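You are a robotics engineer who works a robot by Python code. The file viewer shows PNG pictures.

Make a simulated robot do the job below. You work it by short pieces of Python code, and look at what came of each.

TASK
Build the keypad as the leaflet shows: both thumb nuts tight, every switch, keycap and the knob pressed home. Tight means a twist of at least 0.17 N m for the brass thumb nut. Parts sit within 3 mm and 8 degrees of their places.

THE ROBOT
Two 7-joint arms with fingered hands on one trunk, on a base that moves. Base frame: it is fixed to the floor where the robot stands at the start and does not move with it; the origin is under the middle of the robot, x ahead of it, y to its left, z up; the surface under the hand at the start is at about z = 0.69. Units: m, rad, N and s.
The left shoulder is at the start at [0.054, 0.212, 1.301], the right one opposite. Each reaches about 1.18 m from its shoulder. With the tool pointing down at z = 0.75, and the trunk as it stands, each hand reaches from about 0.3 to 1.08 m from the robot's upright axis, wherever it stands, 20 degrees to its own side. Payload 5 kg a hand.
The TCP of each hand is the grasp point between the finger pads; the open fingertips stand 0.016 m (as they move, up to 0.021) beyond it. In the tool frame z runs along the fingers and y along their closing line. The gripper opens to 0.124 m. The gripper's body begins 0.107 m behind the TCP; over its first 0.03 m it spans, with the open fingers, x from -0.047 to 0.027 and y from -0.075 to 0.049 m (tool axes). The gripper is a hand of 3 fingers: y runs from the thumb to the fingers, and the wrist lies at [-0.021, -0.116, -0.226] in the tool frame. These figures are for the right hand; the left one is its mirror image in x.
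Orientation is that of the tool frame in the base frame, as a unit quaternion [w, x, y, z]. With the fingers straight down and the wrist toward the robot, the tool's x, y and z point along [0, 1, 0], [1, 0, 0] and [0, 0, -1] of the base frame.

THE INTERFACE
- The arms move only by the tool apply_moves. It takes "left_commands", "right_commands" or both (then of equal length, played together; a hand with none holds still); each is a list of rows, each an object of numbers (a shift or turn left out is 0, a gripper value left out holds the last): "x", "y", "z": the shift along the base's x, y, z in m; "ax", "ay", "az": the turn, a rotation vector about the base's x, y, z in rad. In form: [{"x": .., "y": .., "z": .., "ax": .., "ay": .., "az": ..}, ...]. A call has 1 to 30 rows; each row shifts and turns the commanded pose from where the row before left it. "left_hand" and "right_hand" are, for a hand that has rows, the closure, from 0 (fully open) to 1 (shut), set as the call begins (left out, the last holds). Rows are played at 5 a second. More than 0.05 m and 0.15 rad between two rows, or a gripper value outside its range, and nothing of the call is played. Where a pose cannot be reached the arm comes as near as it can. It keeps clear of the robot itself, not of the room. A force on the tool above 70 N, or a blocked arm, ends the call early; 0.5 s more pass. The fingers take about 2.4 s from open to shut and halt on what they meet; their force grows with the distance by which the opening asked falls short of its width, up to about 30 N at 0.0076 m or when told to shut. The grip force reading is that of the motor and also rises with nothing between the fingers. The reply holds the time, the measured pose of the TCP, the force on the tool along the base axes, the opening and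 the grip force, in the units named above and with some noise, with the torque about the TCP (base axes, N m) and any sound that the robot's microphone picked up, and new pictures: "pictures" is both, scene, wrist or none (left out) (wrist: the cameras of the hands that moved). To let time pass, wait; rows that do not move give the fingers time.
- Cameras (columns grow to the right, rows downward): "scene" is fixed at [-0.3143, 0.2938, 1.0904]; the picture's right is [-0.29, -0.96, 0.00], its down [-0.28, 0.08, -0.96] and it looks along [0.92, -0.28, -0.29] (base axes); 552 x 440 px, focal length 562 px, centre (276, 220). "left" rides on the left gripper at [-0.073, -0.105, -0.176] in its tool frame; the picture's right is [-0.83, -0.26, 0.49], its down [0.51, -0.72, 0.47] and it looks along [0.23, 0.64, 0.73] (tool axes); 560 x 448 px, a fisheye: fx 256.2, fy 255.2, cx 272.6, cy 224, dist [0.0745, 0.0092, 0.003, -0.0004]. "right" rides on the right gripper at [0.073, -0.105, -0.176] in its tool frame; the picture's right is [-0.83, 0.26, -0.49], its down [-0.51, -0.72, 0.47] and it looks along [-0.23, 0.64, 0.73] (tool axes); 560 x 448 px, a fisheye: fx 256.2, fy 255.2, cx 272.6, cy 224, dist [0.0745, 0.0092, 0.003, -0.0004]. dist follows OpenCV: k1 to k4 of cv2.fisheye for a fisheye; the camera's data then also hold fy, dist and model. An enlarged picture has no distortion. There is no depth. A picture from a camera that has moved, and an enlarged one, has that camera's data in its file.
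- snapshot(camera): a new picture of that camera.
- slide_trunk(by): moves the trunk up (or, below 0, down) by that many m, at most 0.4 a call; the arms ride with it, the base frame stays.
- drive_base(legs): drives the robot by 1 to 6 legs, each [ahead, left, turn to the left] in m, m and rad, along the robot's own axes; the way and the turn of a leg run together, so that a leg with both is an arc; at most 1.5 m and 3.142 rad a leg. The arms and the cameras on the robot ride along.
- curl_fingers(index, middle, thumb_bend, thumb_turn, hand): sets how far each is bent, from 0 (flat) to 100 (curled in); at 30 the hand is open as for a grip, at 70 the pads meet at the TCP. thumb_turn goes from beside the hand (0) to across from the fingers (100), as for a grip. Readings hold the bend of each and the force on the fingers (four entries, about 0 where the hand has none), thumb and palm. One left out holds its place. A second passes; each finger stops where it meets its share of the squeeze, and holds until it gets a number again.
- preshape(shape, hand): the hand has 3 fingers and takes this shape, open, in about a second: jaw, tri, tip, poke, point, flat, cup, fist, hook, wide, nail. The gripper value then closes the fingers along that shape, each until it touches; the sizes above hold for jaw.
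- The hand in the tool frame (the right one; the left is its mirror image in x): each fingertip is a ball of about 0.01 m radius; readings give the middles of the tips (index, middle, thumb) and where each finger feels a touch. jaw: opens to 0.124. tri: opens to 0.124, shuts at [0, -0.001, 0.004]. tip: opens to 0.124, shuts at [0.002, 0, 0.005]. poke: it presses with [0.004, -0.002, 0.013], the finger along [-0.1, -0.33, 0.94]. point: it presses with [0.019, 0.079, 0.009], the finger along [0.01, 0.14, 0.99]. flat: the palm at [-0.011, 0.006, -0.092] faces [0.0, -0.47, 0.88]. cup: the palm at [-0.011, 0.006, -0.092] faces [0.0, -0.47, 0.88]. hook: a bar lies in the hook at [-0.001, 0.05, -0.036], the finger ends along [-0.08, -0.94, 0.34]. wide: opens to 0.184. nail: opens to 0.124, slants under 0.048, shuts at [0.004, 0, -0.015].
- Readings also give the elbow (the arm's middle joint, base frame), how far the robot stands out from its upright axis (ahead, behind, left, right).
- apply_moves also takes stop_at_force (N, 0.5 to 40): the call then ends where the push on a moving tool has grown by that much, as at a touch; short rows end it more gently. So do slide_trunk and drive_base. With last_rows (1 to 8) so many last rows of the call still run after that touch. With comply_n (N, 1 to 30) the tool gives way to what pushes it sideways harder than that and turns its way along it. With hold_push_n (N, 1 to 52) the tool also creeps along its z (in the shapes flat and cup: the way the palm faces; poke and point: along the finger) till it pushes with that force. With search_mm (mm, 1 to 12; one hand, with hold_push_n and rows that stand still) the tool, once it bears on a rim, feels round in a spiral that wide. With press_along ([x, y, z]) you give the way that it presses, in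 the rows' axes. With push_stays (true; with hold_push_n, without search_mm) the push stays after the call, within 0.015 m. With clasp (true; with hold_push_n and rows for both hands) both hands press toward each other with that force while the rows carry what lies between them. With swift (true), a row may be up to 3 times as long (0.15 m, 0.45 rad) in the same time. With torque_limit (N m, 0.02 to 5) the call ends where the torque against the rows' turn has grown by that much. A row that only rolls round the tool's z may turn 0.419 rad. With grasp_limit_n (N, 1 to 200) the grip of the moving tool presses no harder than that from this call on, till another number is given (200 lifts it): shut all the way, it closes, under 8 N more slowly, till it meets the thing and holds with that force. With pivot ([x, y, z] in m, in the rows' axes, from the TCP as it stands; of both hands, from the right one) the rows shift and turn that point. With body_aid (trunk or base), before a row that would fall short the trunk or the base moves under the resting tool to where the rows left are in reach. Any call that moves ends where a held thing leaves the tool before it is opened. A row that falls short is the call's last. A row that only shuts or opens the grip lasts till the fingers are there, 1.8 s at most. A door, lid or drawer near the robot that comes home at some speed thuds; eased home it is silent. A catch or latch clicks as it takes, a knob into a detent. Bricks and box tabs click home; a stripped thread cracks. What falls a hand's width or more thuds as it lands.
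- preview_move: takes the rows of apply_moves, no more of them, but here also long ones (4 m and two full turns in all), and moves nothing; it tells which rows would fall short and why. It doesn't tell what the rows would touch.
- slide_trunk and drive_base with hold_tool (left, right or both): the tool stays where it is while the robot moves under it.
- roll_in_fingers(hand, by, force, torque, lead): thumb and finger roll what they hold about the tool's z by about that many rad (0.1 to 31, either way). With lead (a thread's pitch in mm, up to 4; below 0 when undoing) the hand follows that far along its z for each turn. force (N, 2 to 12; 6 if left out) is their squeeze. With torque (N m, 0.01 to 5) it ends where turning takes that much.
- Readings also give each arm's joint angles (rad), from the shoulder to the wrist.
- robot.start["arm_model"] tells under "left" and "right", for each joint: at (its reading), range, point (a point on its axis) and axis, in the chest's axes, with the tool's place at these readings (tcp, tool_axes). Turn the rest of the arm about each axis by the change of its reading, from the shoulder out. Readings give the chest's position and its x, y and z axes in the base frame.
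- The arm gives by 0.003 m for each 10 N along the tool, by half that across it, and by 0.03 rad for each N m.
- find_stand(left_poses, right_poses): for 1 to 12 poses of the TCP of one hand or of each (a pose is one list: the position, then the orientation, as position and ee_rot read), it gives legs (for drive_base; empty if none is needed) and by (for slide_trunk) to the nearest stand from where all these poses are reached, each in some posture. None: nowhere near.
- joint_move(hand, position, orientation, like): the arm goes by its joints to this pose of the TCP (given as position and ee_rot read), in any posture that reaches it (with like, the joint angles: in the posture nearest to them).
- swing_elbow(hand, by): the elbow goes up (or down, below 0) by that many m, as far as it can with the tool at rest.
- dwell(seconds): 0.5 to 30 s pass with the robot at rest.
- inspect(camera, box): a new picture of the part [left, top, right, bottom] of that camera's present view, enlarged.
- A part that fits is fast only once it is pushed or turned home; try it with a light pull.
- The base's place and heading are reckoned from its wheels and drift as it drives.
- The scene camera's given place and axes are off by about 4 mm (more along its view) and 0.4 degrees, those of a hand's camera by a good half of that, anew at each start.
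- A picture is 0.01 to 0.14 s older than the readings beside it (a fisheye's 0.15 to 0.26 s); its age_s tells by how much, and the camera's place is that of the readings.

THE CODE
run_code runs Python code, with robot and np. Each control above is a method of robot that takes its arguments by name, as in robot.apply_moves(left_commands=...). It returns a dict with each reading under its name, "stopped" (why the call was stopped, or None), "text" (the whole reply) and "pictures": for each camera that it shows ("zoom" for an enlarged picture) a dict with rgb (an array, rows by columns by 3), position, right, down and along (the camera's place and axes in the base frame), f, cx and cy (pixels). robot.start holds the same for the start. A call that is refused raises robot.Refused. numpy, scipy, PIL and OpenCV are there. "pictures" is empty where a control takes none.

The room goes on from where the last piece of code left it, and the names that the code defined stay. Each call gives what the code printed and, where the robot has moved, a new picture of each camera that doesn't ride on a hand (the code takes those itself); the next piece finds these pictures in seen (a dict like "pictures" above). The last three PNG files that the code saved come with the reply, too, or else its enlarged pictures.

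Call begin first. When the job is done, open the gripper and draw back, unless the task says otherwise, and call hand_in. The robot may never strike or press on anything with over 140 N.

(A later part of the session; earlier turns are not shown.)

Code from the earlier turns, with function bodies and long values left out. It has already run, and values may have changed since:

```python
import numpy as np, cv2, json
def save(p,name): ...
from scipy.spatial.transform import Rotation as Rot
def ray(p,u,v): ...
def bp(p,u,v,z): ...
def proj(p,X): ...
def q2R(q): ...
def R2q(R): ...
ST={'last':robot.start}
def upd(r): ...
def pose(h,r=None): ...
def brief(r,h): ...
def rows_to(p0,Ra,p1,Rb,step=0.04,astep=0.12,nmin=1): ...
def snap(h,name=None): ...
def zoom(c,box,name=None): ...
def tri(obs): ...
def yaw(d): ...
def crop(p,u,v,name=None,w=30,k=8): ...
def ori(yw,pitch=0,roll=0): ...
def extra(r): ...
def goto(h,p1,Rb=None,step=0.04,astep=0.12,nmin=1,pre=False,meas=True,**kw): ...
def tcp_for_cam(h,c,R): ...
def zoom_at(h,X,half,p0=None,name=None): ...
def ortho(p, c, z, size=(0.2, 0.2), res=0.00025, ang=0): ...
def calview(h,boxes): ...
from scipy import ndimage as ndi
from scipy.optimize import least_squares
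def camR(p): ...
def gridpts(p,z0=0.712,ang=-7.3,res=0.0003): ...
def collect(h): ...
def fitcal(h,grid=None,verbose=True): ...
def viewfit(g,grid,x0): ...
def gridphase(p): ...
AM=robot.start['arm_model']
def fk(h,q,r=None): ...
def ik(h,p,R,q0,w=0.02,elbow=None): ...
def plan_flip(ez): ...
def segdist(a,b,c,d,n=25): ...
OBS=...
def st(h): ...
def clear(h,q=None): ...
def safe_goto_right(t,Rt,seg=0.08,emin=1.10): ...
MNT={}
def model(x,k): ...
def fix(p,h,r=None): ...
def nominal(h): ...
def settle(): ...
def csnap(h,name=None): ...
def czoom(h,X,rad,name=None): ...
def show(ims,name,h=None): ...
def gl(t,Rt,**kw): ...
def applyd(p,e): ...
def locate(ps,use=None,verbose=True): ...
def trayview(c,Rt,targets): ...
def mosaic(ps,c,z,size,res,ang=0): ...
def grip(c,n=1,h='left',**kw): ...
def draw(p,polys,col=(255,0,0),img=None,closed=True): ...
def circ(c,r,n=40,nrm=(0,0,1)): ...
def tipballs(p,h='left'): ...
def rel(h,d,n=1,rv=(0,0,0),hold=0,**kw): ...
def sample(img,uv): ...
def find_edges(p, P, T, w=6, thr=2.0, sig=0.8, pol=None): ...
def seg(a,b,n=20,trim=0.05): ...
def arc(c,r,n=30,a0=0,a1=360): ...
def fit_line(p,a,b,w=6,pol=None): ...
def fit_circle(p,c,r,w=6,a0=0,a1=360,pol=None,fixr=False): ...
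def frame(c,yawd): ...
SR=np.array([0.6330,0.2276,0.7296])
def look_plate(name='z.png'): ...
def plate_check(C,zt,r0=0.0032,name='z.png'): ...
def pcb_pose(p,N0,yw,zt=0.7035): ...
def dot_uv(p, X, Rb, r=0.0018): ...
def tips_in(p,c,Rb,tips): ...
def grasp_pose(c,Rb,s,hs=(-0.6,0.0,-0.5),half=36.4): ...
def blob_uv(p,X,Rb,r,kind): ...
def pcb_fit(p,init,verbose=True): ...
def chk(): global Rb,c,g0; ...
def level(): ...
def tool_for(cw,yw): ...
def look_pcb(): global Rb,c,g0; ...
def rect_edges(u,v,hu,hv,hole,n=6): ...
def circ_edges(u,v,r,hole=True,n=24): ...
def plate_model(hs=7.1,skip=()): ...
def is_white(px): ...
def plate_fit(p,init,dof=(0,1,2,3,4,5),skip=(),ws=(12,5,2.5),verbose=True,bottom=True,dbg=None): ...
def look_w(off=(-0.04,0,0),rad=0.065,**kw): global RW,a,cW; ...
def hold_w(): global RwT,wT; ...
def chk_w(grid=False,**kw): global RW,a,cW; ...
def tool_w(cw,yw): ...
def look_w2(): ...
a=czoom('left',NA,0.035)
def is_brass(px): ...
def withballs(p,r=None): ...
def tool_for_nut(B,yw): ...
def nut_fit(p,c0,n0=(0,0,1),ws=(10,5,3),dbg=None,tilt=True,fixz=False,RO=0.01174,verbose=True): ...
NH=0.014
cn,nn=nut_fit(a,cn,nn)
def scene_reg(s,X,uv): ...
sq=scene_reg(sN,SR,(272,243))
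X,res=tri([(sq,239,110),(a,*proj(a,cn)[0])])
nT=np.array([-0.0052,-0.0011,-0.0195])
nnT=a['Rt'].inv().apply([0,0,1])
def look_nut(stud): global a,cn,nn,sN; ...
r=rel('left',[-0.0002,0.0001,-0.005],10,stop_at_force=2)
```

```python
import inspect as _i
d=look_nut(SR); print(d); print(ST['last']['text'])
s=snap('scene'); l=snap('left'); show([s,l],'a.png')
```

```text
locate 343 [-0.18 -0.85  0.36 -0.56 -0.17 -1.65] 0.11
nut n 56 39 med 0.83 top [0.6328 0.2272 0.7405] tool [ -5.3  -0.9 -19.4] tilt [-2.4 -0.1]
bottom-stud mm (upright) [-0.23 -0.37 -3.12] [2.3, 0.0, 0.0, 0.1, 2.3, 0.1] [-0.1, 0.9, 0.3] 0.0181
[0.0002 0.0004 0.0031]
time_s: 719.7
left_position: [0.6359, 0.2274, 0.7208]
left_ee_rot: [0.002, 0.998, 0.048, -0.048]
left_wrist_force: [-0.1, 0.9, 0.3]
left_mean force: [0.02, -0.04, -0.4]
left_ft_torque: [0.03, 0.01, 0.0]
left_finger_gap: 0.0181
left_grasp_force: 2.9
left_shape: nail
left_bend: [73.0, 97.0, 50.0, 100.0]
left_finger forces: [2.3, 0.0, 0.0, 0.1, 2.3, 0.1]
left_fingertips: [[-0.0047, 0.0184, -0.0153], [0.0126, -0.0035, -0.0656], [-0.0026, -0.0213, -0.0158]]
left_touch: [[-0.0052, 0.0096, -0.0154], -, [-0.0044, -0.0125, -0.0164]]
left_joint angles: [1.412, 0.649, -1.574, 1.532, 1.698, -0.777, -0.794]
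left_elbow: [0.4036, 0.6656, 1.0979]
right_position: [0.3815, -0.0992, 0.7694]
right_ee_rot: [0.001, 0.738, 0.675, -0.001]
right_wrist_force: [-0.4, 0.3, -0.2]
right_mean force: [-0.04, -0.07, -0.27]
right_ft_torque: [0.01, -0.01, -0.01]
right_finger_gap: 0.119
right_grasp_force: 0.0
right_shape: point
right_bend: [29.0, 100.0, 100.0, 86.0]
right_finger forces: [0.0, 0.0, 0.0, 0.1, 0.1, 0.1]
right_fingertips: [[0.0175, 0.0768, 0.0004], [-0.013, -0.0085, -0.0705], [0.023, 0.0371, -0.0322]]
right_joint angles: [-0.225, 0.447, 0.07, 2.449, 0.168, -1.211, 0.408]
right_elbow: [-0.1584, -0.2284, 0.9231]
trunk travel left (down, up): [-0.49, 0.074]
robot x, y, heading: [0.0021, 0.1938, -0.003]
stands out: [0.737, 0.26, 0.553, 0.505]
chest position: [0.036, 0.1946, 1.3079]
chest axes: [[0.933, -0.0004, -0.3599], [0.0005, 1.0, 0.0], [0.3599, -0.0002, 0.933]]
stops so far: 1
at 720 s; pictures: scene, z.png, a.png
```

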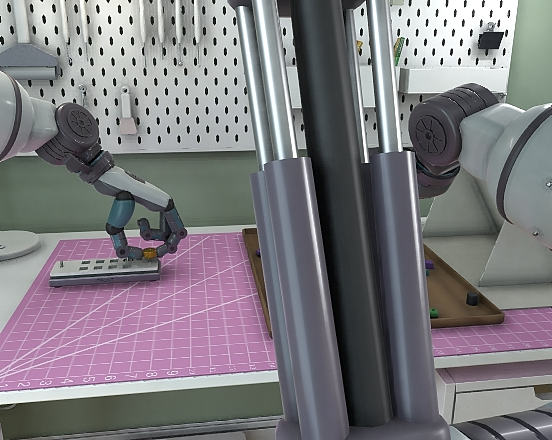

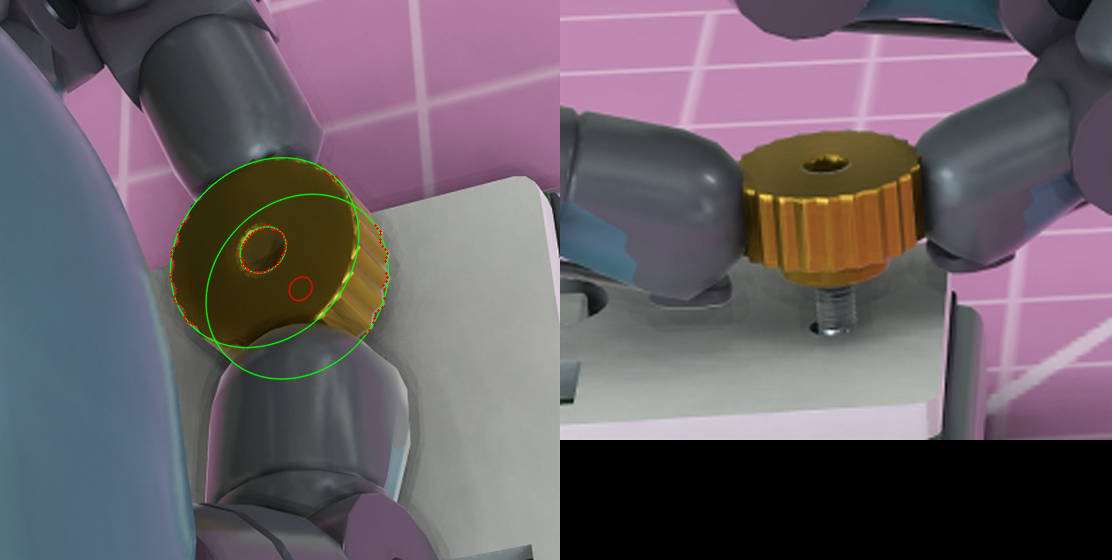

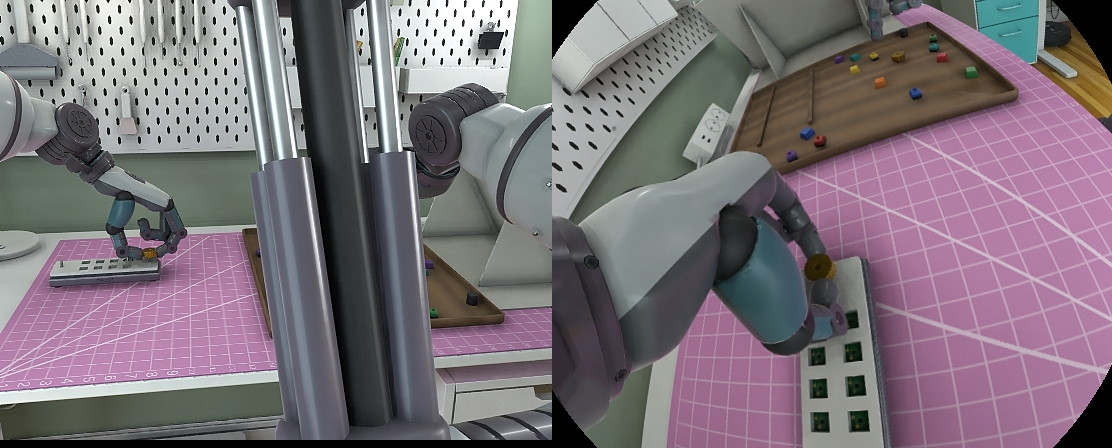

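```python
for k in range(3):
    r=rel('left',[0,0,-0.001],1,hold=3); print(r['left_position'],r['left_mean force'],r['left_finger forces'],r['left_touch'])
    if r['left_mean force'][2]>0.6: break
d=look_nut(SR)
```

```text
[0.636, 0.2281, 0.7196] [0.16, 0.01, -0.44] [2.8, 0.0, 0.0, 0.1, 2.8, 0.1] [[-0.0052, 0.011, -0.0154], None, [-0.0046, -0.0118, -0.0166]]
[0.6357, 0.2294, 0.7178] [-0.28, 0.04, -0.03] [2.9, 0.1, 0.1, 0.0, 2.9, 0.0] [[-0.0054, 0.0109, -0.0154], None, [-0.004, -0.0124, -0.0158]]
[0.6367, 0.2283, 0.7165] [0.2, 0.17, -0.64] [2.8, 0.1, 0.0, 0.0, 3.0, 0.0] [[-0.005, 0.0113, -0.0152], None, [-0.0037, -0.0114, -0.0158]]
locate 346 [ 0.52 -1.36  0.55 -0.76 -0.34 -1.64] 0.1
nut n 55 37 med 0.76 top [0.6327 0.227  0.7368] tool [ -5.5  -0.6 -19.5] tilt [-2.1  0.5]
bottom-stud mm (upright) [-0.25 -0.57 -6.81] [2.7, 0.1, 0.0, 0.1, 3.0, 0.0] [0.5, 0.3, -0.5] 0.0181
at 723 s; pictures: scene, z.png
```

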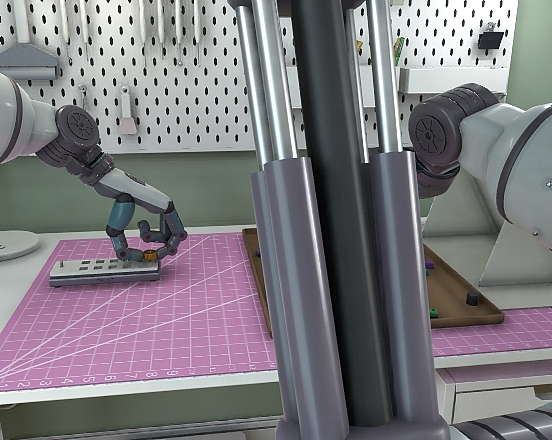

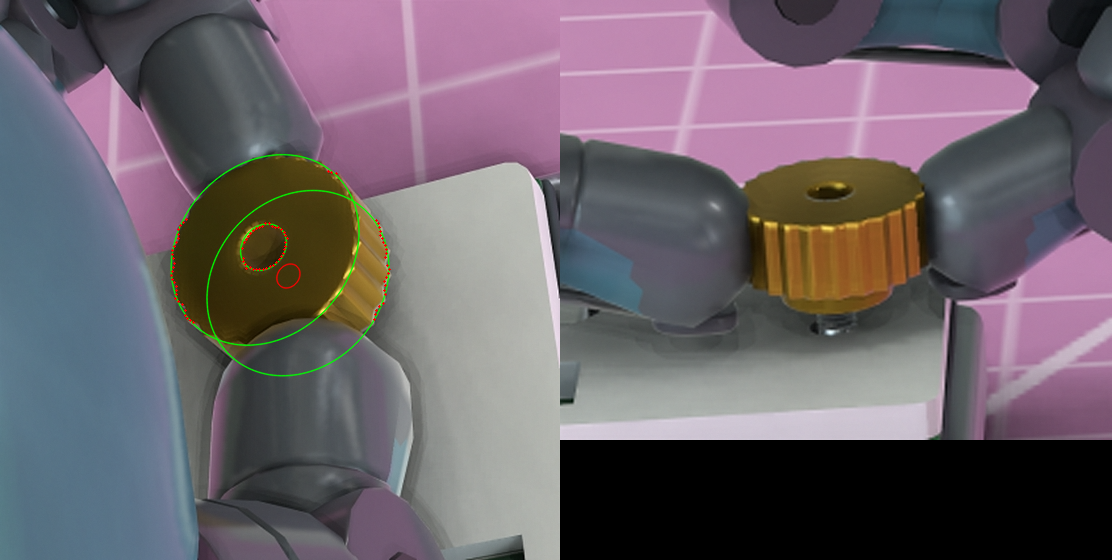

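```python
for k in range(3):
    r=rel('left',[0,0,-0.0008],1,hold=3); print(r['left_position'],r['left_mean force'],r['left_finger forces'],r['left_touch'])
    if r['left_mean force'][2]>0.5: break
d=look_nut(SR)
```

```text
[0.6366, 0.2283, 0.7165] [0.38, 0.0, -0.01] [2.8, 0.0, 0.1, 0.0, 3.0, 0.0] [[-0.0049, 0.0111, -0.0154], None, [-0.0038, -0.0113, -0.0161]]
[0.6371, 0.2277, 0.7152] [1.35, 0.36, -0.83] [2.9, 0.0, 0.0, 0.0, 2.9, 0.0] [[-0.0054, 0.011, -0.0156], None, [-0.0045, -0.0116, -0.0166]]
[0.6365, 0.2273, 0.7145] [0.38, 0.42, 0.98] [3.2, 0.0, 0.0, 0.0, 3.3, 0.1] [[-0.0054, 0.0114, -0.0147], None, [-0.0042, -0.0109, -0.0158]]
locate 347 [-0.11 -0.51  0.53 -0.59 -0.19 -1.59] 0.11
nut n 51 38 med 0.79 top [0.6333 0.2271 0.735 ] tool [ -5.2  -0.3 -20. ] tilt [-0.8  0.5]
bottom-stud mm (upright) [ 0.27 -0.51 -8.63] [3.2, 0.0, 0.0, 0.0, 3.2, 0.1] [2.2, 0.3, 2.3] 0.0182
at 726 s; pictures: scene, z.png
```

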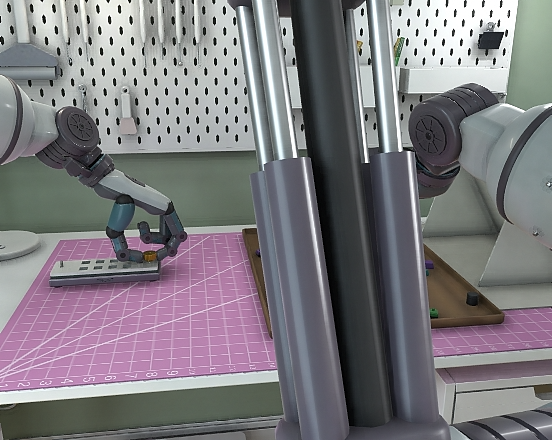

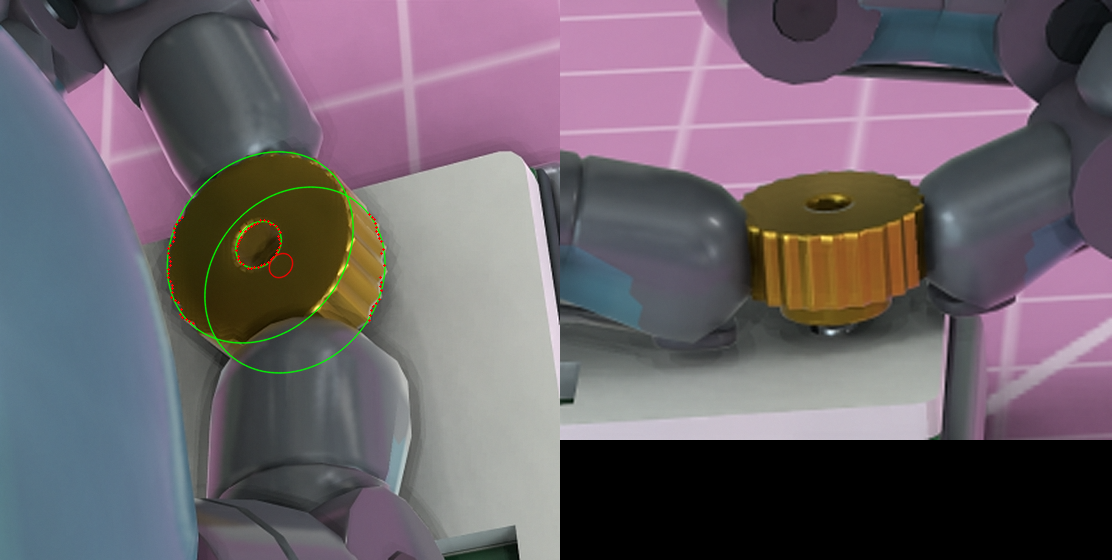

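```python
r=grip(0.72,4); brief(r,'left')
Rn=ori(-72); 
def nut_tcp(S,Rn,zt=0.7308): 
    return np.array([S[0],S[1],zt])-Rn.apply([-0.0045,-0.001,-0.0155])
r=rel('left',[0,0,0.0015],1)
r=goto('left',nut_tcp(SR,Rn),Rn,step=0.004,astep=0.05); r=settle(); brief(r,'left'); print(r['left_fingertips'])
nT=Rn.inv().apply(np.array([SR[0],SR[1],0.735])-pose('left')[0]); nnT=np.array([0,0,-1.])
d=look_nut(SR)
```

```text
left t 728.1 p [0.6364 0.2273 0.7141] rv [ -4.4   4.1 -84.4] F [0.1, 0.0, -0.2] T [0.01, 0.01, 0.02] gap 0.034 gf 0.0 stop None
left t 730.6 p [0.6383 0.2284 0.7146] rv [  0.2  -0.2 -72.2] F [-0.6, 0.7, -0.3] T [0.0, 0.01, -0.01] gap 0.034 gf 0.0 stop None
[[-0.0044, 0.027, -0.0142], [0.013, -0.0039, -0.0571], [-0.0023, -0.0281, -0.0161]]
locate 378 [-0.29 -0.89  0.67 -0.57 -0.14 -1.41] 0.11
nut n 84 37 med 0.9 top [0.633  0.2275 0.7355] tool [ -4.6  -2.3 -20.4] tilt [-0.5 -0.1]
bottom-stud mm (upright) [-0.04 -0.08 -8.11] [0.1, 0.1, 0.0, 0.0, 0.1, 0.0] [-1.3, -0.3, 0.3] 0.034
at 731 s; pictures: scene, z.png
```

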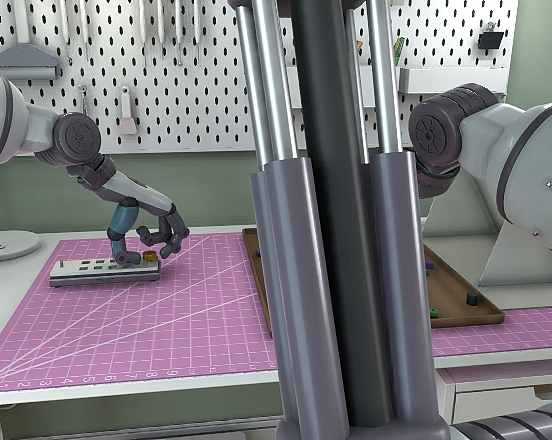

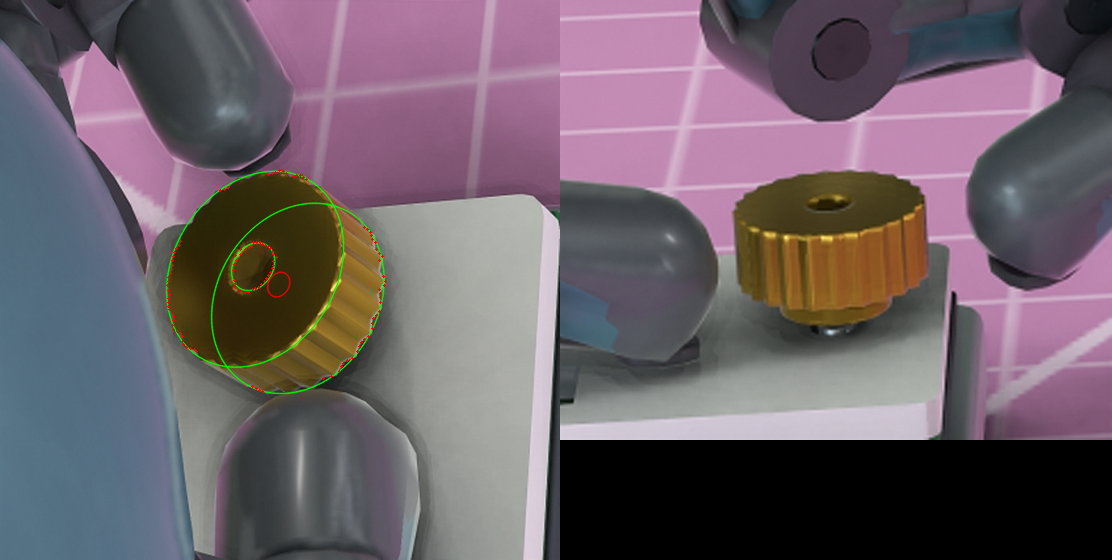

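```python
r=rel('left',Rn.apply([0,-0.001,0]),1,hold=1)
r=upd(robot.roll_in_fingers(hand='left',by=2.0,force=4,torque=0.05)); print(r['text'])
d=look_nut(SR)
```

```text
time_s: 745.0
left_position: [0.6383, 0.2278, 0.7132]
left_ee_rot: [0.0, 0.988, 0.155, 0.002]
left_wrist_force: [-0.5, -0.2, -0.5]
left_mean force: [0.6, -1.02, 0.3]
left_ft_torque: [-0.01, 0.02, -0.02]
left_finger_gap: 0.0258
left_grasp_force: 0.0
left_shape: nail
left_bend: [72.0, 93.0, 50.0, 100.0]
left_finger forces: [0.0, 0.0, 0.0, 0.0, 0.0, 0.1]
left_fingertips: [[-0.0051, 0.0229, -0.0139], [0.012, -0.0025, -0.0565], [-0.0037, -0.0232, -0.0164]]
left_joint angles: [1.419, 0.698, -1.637, 1.658, 1.332, -0.597, -0.346]
left_elbow: [0.3893, 0.6869, 1.1033]
right_position: [0.3815, -0.0992, 0.7695]
right_ee_rot: [0.001, 0.738, 0.675, -0.001]
right_wrist_force: [-0.5, 0.2, -1.1]
right_mean force: [-0.04, -0.02, -0.09]
right_ft_torque: [0.0, -0.01, 0.0]
right_finger_gap: 0.119
right_grasp_force: 0.0
right_shape: point
right_bend: [29.0, 100.0, 100.0, 86.0]
right_finger forces: [0.0, 0.0, 0.0, 0.0, 0.1, 0.0]
right_fingertips: [[0.0175, 0.0768, 0.0004], [-0.013, -0.0085, -0.0705], [0.023, 0.0371, -0.0322]]
right_joint angles: [-0.225, 0.447, 0.07, 2.449, 0.168, -1.211, 0.408]
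right_elbow: [-0.1584, -0.2284, 0.9231]
trunk travel left (down, up): [-0.49, 0.074]
robot x, y, heading: [0.0021, 0.1938, -0.003]
stands out: [0.687, 0.26, 0.575, 0.505]
chest position: [0.036, 0.1945, 1.3077]
chest axes: [[0.9329, -0.0004, -0.3602], [0.0005, 1.0, 0.0], [0.3602, -0.0002, 0.9329]]
stops so far: 1
fingers rolled: 1.972
strokes: 5
locate 372 [-0.32  0.39  0.88 -0.39 -0.16 -1.37] 0.11
nut n 61 36 med 0.93 top [0.6332 0.2273 0.7348] tool [ -4.2  -1.1 -20.5] tilt [-0.8 -1.2]
bottom-stud mm (upright) [ 0.21 -0.3  -8.82] [0.0, 0.0, 0.0, 0.0, 0.1, 0.0] [-0.5, -0.3, -0.6] 0.0287
at 746 s; pictures: scene, z.png
```

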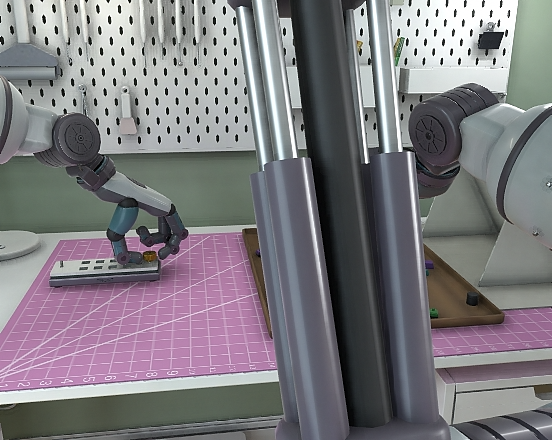

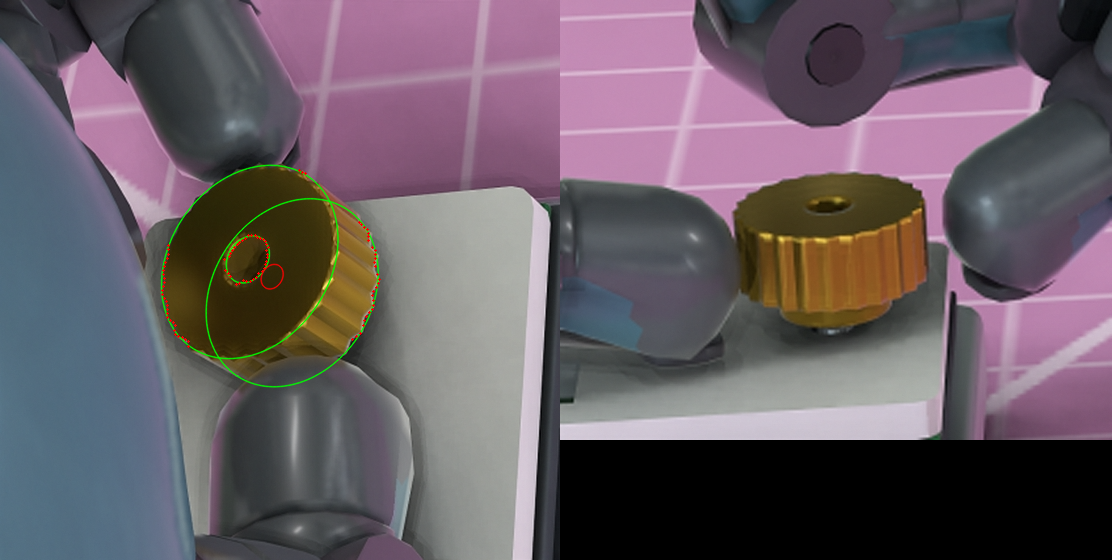

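```python
def nut_side(right=True):
    u,v=(150,256) if right else (62,261)
    s=zoom('scene',[u-20,v-18,u+20,v+14]); im=s['rgb'].astype(float)
    m=(im[...,0]>im[...,2]*1.6+15)&(im[...,1]>im[...,2]*1.3+5)
    m=ndi.binary_opening(m,iterations=2); lab,n=ndi.label(m); k=np.argmax(ndi.sum(m,lab,range(1,n+1)))+1; m=ndi.binary_fill_holes(lab==k)
    ys,xs=np.nonzero(m); cx=int(np.median(xs)); cols=range(cx-15,cx+16)
    top=np.mean([np.nonzero(m[:,c])[0].min() for c in cols]); bot=np.mean([np.nonzero(m[:,c])[0].max() for c in cols])
    print('nut side: x %.1f..%.1f top %.1f bottom %.1f'%(xs.min(),xs.max(),top,bot)); return s
def rollinfo(r,h='left'):
    t=r['text'].split('\n'); i=[k for k,l in enumerate(t) if l.startswith('stops so far')][0]
    print('t',r['time_s'],r[h+'_position'],'F',r.get(h+'_mean force'),'gap',r[h+'_finger_gap'],'stop',r['stopped'],t[i+1:], [l for l in t if 'sound' in l or 'heard' in l])
s0=nut_side()
r=rel('left',[0,0,0.001],1,hold=1); print(r['left_position'])
r=upd(robot.roll_in_fingers(hand='left',by=10.0,force=4,torque=0.04,lead=0.1)); rollinfo(r)
s1=nut_side(); show([s0,s1],'z.png')
```

```text
nut side: x 174.0..366.0 top 175.5 bottom 326.1
[0.6373, 0.2275, 0.7153]
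t 786.6 [0.6367, 0.2289, 0.7157] F [0.7, -0.33, 0.0] gap 0.0269 stop None ['fingers rolled: 9.983', 'strokes: 19'] []
nut side: x 175.0..365.0 top 187.6 bottom 338.2
at 787 s; pictures: scene, z.png
```

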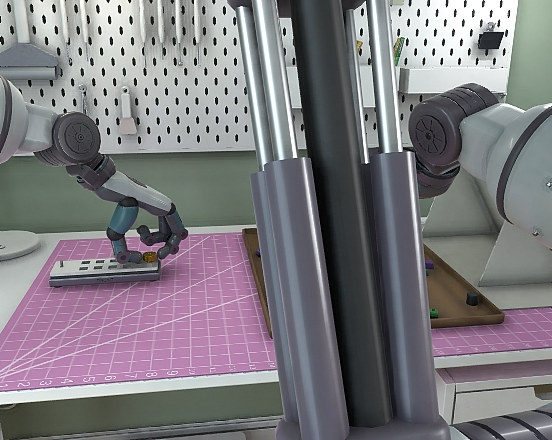

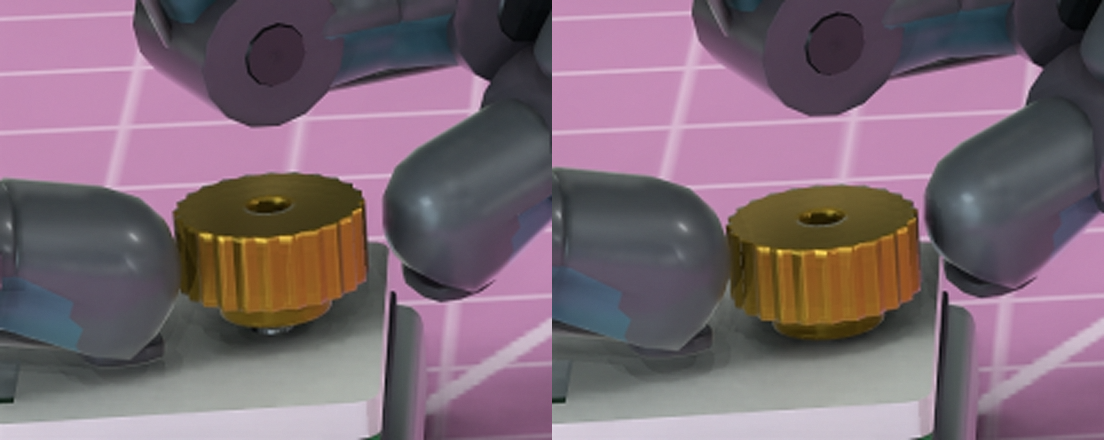

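```python
r=goto('left',nut_tcp(SR,Rn,0.7302),Rn); r=settle(); print(r['left_position'],r['left_mean force'])
r=upd(robot.roll_in_fingers(hand='left',by=10.0,force=4,torque=0.04,lead=0.1)); rollinfo(r)
s2=nut_side(); show([s1,s2],'z.png')
```

```text
[0.6378, 0.2274, 0.7152] [0.34, -0.14, 0.03]
t 814.2 [0.6378, 0.2274, 0.7152] F [-0.13, 0.12, -0.27] gap 0.0238 stop the twist at the wrist rose to the torque asked for ['fingers rolled: 7.034', 'strokes: 12', 'stopped: the twist at the wrist rose to the torque asked for'] []
nut side: x 175.0..366.0 top 195.8 bottom 345.7
at 814 s; pictures: scene, z.png
```

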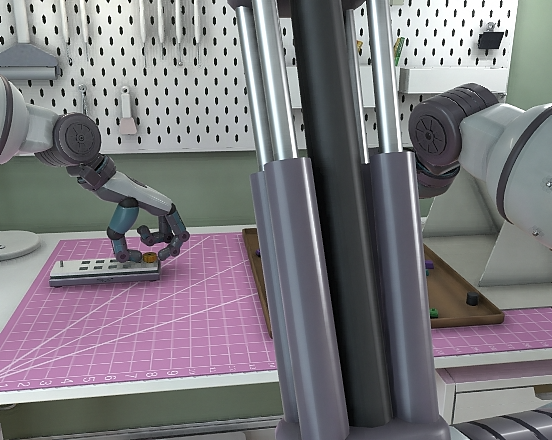

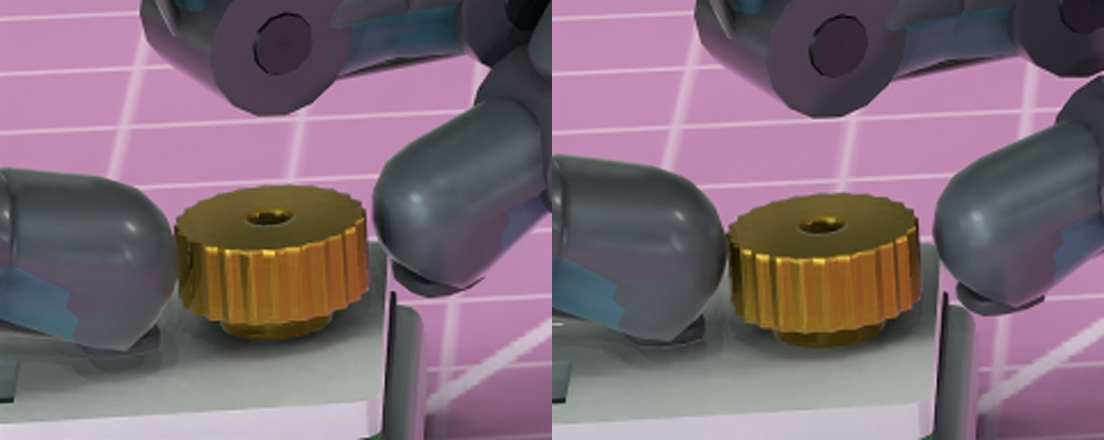

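```python
r=grip(0.70,3); r=rel('left',[0,0,0.012],2); r=gl(pose('left')[0]+[0,0,0.07],Rn); st('left')
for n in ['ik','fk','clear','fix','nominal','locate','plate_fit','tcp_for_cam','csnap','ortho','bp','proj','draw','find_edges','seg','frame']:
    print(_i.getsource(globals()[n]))
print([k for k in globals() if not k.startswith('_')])
```

```text
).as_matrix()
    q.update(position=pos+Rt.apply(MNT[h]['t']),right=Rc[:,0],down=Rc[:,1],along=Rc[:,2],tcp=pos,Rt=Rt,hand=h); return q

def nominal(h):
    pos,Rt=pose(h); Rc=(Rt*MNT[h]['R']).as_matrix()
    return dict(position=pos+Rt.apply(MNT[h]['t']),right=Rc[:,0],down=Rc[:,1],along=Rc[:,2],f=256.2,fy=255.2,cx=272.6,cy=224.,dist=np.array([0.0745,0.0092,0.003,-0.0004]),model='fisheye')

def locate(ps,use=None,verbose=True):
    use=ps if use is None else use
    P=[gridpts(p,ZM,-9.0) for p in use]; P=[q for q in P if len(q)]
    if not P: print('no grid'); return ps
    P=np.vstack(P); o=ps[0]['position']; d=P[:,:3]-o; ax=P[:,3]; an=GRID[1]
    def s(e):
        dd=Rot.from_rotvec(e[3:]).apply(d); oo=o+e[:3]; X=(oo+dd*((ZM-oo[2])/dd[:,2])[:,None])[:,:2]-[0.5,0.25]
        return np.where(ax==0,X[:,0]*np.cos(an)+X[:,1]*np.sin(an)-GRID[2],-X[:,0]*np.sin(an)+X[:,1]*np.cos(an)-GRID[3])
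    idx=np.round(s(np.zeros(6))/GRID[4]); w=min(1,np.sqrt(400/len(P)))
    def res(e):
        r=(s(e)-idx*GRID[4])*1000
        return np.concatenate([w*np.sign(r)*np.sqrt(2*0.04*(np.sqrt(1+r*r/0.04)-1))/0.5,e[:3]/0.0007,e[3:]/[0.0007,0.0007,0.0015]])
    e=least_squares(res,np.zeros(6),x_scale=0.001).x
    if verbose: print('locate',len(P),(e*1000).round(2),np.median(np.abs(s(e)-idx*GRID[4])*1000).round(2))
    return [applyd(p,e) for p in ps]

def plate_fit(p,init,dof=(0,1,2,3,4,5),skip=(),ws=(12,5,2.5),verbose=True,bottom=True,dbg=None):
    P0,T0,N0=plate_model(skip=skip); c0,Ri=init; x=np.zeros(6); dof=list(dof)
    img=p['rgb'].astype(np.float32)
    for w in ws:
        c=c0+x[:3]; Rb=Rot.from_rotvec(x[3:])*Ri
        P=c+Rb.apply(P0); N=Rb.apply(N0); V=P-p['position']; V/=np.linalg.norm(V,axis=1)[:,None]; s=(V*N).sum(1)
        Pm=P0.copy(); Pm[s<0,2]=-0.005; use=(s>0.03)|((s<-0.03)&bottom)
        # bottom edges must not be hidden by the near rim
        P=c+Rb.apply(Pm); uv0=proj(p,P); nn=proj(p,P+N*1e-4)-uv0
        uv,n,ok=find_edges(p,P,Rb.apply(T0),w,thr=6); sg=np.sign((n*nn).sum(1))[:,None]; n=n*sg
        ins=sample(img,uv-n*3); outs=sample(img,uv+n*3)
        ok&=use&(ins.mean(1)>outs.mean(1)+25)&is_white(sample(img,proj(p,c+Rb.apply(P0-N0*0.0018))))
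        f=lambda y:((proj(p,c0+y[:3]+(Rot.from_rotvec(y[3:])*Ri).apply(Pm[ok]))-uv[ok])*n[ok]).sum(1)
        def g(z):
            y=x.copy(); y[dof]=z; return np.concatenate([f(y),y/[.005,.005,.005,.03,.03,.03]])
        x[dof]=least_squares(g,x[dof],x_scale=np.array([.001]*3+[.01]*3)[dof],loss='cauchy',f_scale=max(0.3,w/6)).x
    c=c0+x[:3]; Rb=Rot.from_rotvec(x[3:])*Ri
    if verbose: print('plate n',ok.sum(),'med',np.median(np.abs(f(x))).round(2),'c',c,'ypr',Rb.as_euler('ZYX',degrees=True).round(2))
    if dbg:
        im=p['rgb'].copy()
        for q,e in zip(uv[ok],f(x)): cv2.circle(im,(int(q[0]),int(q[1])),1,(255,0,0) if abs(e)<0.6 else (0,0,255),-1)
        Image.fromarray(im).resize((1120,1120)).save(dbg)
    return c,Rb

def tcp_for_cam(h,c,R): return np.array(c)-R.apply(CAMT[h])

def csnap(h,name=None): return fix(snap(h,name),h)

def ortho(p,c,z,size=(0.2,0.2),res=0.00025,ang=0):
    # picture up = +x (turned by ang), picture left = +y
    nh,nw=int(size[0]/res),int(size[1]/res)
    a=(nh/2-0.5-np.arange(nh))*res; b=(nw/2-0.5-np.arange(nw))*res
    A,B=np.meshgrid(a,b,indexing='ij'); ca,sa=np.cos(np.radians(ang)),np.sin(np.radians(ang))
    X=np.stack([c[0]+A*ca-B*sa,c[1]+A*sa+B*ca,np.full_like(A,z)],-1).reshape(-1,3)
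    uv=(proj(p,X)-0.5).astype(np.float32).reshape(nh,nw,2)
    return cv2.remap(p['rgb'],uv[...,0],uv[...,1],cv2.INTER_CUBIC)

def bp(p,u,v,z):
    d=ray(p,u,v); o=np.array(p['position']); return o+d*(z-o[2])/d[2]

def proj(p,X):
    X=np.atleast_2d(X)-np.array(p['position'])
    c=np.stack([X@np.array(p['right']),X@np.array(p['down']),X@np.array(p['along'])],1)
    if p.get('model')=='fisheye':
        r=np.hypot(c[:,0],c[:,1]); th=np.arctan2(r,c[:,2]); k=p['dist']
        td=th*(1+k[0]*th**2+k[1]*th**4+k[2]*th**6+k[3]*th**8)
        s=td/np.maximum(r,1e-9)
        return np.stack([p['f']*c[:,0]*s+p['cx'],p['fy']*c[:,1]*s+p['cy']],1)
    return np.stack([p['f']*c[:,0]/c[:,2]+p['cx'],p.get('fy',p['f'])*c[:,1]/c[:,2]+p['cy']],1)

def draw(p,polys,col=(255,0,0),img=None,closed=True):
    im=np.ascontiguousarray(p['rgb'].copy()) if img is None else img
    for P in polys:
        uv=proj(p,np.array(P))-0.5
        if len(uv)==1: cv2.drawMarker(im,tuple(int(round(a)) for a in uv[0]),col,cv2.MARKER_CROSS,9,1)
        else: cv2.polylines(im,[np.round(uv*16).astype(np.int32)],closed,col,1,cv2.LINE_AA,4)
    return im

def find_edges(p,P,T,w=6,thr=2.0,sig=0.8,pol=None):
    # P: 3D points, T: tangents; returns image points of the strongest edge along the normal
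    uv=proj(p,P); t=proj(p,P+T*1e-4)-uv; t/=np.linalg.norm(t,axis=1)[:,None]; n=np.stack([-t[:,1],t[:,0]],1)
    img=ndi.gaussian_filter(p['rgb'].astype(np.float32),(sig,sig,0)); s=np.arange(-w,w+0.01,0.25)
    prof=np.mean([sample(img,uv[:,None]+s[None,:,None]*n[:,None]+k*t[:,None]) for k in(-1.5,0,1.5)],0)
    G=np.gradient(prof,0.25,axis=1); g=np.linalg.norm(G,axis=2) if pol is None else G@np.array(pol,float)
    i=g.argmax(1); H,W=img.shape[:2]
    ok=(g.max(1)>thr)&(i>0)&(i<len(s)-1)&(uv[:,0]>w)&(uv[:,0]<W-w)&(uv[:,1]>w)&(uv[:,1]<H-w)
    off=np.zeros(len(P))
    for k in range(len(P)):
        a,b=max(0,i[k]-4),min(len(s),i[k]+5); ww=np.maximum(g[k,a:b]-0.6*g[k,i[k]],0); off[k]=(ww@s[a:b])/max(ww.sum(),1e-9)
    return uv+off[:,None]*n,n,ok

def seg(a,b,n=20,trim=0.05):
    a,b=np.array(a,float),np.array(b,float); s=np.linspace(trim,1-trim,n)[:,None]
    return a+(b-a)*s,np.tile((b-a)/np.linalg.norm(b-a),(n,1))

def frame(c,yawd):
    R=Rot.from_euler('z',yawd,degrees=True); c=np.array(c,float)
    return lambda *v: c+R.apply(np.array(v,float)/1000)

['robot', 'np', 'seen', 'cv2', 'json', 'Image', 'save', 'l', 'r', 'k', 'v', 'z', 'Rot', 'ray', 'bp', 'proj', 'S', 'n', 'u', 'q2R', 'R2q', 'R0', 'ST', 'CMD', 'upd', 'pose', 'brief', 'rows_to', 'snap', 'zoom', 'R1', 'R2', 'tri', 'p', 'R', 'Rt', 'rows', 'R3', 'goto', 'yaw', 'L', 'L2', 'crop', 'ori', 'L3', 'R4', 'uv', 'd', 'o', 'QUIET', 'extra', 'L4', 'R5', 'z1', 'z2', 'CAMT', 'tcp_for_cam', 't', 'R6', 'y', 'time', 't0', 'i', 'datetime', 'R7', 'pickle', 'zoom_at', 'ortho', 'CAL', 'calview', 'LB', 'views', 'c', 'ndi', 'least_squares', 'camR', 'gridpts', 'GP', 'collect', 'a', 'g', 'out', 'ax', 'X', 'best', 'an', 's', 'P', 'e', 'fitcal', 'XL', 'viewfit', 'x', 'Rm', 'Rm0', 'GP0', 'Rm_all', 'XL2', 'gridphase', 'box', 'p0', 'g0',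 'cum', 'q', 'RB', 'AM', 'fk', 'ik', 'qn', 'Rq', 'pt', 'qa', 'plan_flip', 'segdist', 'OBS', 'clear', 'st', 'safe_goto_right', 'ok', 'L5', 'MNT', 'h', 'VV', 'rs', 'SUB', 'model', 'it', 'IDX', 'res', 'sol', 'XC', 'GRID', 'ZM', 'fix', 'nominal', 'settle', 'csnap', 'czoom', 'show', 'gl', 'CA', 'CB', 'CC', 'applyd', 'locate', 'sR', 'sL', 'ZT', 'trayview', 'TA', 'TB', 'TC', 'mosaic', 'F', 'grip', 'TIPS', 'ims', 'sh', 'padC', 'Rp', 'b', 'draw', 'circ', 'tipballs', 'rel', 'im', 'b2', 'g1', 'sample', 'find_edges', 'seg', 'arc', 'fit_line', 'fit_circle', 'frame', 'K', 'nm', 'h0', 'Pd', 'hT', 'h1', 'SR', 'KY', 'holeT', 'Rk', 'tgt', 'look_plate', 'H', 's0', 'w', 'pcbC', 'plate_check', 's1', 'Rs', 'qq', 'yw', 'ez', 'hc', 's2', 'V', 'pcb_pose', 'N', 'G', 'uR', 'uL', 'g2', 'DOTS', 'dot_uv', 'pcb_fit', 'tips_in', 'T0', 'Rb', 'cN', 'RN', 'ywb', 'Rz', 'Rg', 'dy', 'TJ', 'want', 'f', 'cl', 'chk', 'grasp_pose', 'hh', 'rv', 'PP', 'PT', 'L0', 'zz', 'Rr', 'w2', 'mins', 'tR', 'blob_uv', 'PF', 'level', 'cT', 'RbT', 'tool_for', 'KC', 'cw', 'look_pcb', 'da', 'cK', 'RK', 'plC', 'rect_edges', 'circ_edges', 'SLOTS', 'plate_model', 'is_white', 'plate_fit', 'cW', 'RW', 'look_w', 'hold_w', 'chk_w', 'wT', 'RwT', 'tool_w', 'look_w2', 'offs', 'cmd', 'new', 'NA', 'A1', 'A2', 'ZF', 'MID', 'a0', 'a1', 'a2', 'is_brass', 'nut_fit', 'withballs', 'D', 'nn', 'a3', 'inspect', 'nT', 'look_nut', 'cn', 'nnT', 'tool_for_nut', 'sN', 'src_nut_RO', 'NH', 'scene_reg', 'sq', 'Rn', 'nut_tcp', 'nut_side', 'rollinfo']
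at 819 s; pictures: scene
```

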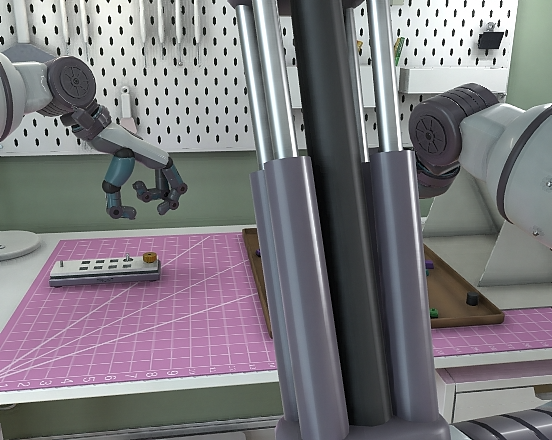

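```python
st('left'); st('right')
print(OBS); print(MNT); print({h:[(j.get('range')) for j in AM[h]['joints']] if 'joints' in AM[h] else list(AM[h].keys()) for h in AM})
```

```text
left t 818.7 p [0.6383 0.2276 0.7962] rv [  0.    0.3 -72.2] F [-0.1, -0.3, 0.7] T [-0.01, -0.02, 0.0] gap 0.0372 gf 0.1 stop None
   elbow [0.3406, 0.6841, 1.0351] [1.145, 0.684, -1.114, 1.768, 1.213, -0.983, -0.393] {'stand': [0.7, 0.6], 'lampR': [0.82, 0.81], 'lampL': [0.31, 0.31]}
right t 818.7 p [ 0.3815 -0.0992  0.7696] rv [-0.2  0.  -5.1] F [-0.4, -0.3, 0.3] T [0.01, -0.02, -0.04] gap 0.119 gf 0.2 stop None
   elbow [-0.1585, -0.2289, 0.9245] [-0.225, 0.447, 0.07, 2.447, 0.168, -1.21, 0.408] {'stand': [0.22, 0.21], 'lampR': [0.57, 0.57], 'lampL': [0.58, 0.58]}
{'stand': ([0.32, -0.315, 0.953], [0.74, -0.375, 0.953]), 'lampR': ([0.53, -0.6, 1.29], [0.62, -0.42, 1.31]), 'lampL': ([0.77, 0.45, 1.3], [0.7, 0.1, 1.32])}
{'left': {'Rg': Rotation.from_matrix(array([[-0.8302,  0.507 ,  0.2318],
                            [-0.2619, -0.7218,  0.6406],
                            [ 0.4921,  0.4711,  0.732 ]])), 'tg': array([-0.072 , -0.1046, -0.1755]), 't': array([-0.0714, -0.1032, -0.1749]), 'R': Rotation.from_matrix(array([[-0.8321,  0.5043,  0.2309],
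                            [-0.259 , -0.7215,  0.6421],
                            [ 0.4904,  0.4745,  0.731 ]]))}, 'right': {'Rg': Rotation.from_matrix(array([[-0.8305, -0.5067, -0.2315],
                            [ 0.2616, -0.7217,  0.6409],
                            [-0.4918,  0.4717,  0.7319]])), 'tg': array([ 0.0719, -0.1044, -0.1764]), 't': array([ 0.073 , -0.109 , -0.1802]), 'R': Rotation.from_matrix(array([[-0.8274, -0.5113, -0.2322],
                            [ 0.2652, -0.7202,  0.6411],
                            [-0.4951,  0.4689,  0.7315]]))}}
{'left': ['at', 'range', 'point', 'axis', 'slides', 'tcp', 'tool_axes'], 'right': ['at', 'range', 'point', 'axis', 'slides', 'tcp', 'tool_axes']}
at 819 s; pictures: none, as the robot has not moved
```

```python
qR=np.array(ST['last']['right_joint angles']); qL=np.array(ST['last']['left_joint angles'])
print(AM['right']['range'],AM['left']['range'])
for t,y in [((0.2,-0.2,0.82),-20),((0.16,-0.22,0.80),-30),((0.15,-0.25,0.80),-45),((0.1,-0.28,0.80),-60)]:
    q=ik('right',np.array(t),ori(y),qR); P,_=fk('right',q); print(t,y,q.round(2),'elbow',P[3].round(2),'wrist',P[5].round(2),'err',np.linalg.norm(P[-1]-t).round(3),clear('right',q))
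goto('right',[0.16,-0.22,0.80],ori(-30),pre=True)
for t,y in [((0.421,-0.132,0.692),-72),((0.421,-0.132,0.692),-50),((0.36,-0.24,0.692),-72),((0.512,-0.258,0.692),-72),((0.73,-0.035,0.692),-50)]:
    q=ik('left',np.array(t),ori(y),qL); P,_=fk('left',q); print(t,y,q.round(2),'elbow',P[3].round(2),'err',np.linalg.norm(P[-1]-t).round(3))
goto('left',[0.421,-0.132,0.70],ori(-72),pre=True)
```

```text
[[-1.15192, 2.96706], [-0.40143, 2.56563], [-2.56563, 2.56563], [0.03491, 2.51327], [-2.86234, 2.86234], [-2.00713, 2.00713], [-3.00197, 3.00197]] [[-1.15192, 2.96706], [-0.40143, 2.56563], [-2.56563, 2.56563], [0.03491, 2.51327], [-2.86234, 2.86234], [-2.00713, 2.00713], [-3.00197, 3.00197]]
(0.2, -0.2, 0.82) -20 [-0.8   0.27  0.54  2.51  0.46 -0.79  0.33] elbow [-0.35 -0.16  1.1 ] wrist [ 0.08 -0.22  1.01] err 0.038 {'stand': [0.27, 0.21], 'lampR': [0.65, 0.65], 'lampL': [0.66, 0.76]}
(0.16, -0.22, 0.8) -30 [-0.83  0.11  0.55  2.51  0.35 -0.77  0.4 ] elbow [-0.38 -0.09  1.1 ] wrist [ 0.04 -0.2   1.  ] err 0.027 {'stand': [0.31, 0.24], 'lampR': [0.69, 0.69], 'lampL': [0.66, 0.79]}
(0.15, -0.25, 0.8) -45 [-0.73 -0.02  0.62  2.51  0.26 -0.91  0.51] elbow [-0.36 -0.03  1.06] wrist [ 0.04 -0.2   1.  ] err 0.027 {'stand': [0.3, 0.24], 'lampR': [0.68, 0.68], 'lampL': [0.66, 0.79]}
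(0.1, -0.28, 0.8) -60 [-0.72 -0.16  0.72  2.51  0.22 -0.96  0.62] elbow [-0.35  0.03  1.05] wrist [ 0.01 -0.21  1.  ] err 0.023 {'stand': [0.33, 0.27], 'lampR': [0.69, 0.7], 'lampL': [0.66, 0.81]}
right hand would fall short: row 2, 3, 4, 5, 6, 7 (row 2: joint 4 at its end (1 is at the shoulder); short by 0.013 m and 0.017 rad; the last pose is in reach with the trunk moved by 0.05 m; with body_aid the robot looks for a place from which the rows are in reach)
right fingertips at the last pose, as now bent (base frame): [[0.236, -0.243, 0.801], [0.147, -0.227, 0.871], [0.204, -0.218, 0.833]]
(0.421, -0.132, 0.692) -72 [ 0.86  0.08 -1.3   1.67  0.44 -1.07  0.1 ] elbow [0.29 0.41 0.89] err 0.0
(0.421, -0.132, 0.692) -50 [ 0.73  0.04 -1.25  1.71  0.09 -1.19  0.45] elbow [0.23 0.39 0.86] err 0.0
(0.36, -0.24, 0.692) -72 [ 0.83 -0.12 -1.38  1.52  0.32 -1.09  0.2 ] elbow [0.27 0.31 0.88] err 0.0
(0.512, -0.258, 0.692) -72 [ 1.05 -0.2  -1.33  1.19  0.59 -0.92  0.03] elbow [0.35 0.28 0.95] err 0.0
(0.73, -0.035, 0.692) -50 [ 1.14  0.08 -1.15  1.19  0.66 -0.87  0.11] elbow [0.4  0.41 0.97] err 0.0
every row is in reach
left fingertips at the last pose, as now bent (base frame): [[0.425, -0.16, 0.715], [0.431, -0.124, 0.757], [0.409, -0.104, 0.718]]
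at 819 s; pictures: scene
```

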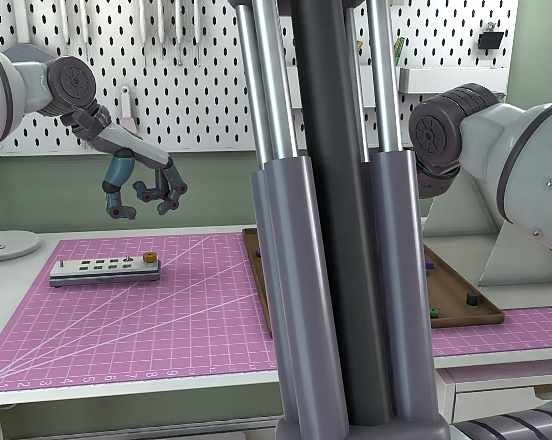

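```python
for t,y,pt in [((0.22,-0.2,0.80),-20,30),((0.22,-0.2,0.80),-20,45),((0.2,-0.22,0.80),-40,40),((0.2,-0.2,0.78),-10,60)]:
    q=ik('right',np.array(t),ori(y,pt),qR); P,_=fk('right',q); print(t,y,pt,q.round(2),'elbow',P[3].round(2),'wrist',P[5].round(2),'err',np.linalg.norm(P[-1]-t).round(3),clear('right',q))
l=snap('left'); rr=snap('right'); show([l,rr],'a.png')
```

```text
(0.22, -0.2, 0.8) -20 30 [-0.82 -0.05  0.4   2.43  0.05 -0.12  0.33] elbow [-0.38 -0.01  1.09] wrist [ 0.01 -0.15  0.94] err 0.0 {'stand': [0.35, 0.22], 'lampR': [0.69, 0.68], 'lampL': [0.66, 0.77]}
(0.22, -0.2, 0.8) -20 45 [-0.79 -0.13  0.39  2.29  0.09  0.27  0.23] elbow [-0.37  0.03  1.08] wrist [-0.01 -0.14  0.88] err 0.0 {'stand': [0.39, 0.22], 'lampR': [0.69, 0.68], 'lampL': [0.66, 0.77]}
(0.2, -0.22, 0.8) -40 40 [-0.87  0.6  -0.12  2.38 -1.42 -1.19  2.01] elbow [-0.31 -0.28  1.14] wrist [ 0.01 -0.09  0.9 ] err 0.0 {'stand': [0.39, 0.22], 'lampR': [0.69, 0.69], 'lampL': [0.66, 0.79]}
(0.2, -0.2, 0.78) -10 60 [-0.78  0.02  0.35  2.04  0.11  0.76  0.24] elbow [-0.37 -0.04  1.07] wrist [-0.05 -0.18  0.79] err 0.0 {'stand': [0.43, 0.24], 'lampR': [0.69, 0.71], 'lampL': [0.66, 0.79]}
at 819 s; pictures: a.png
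```

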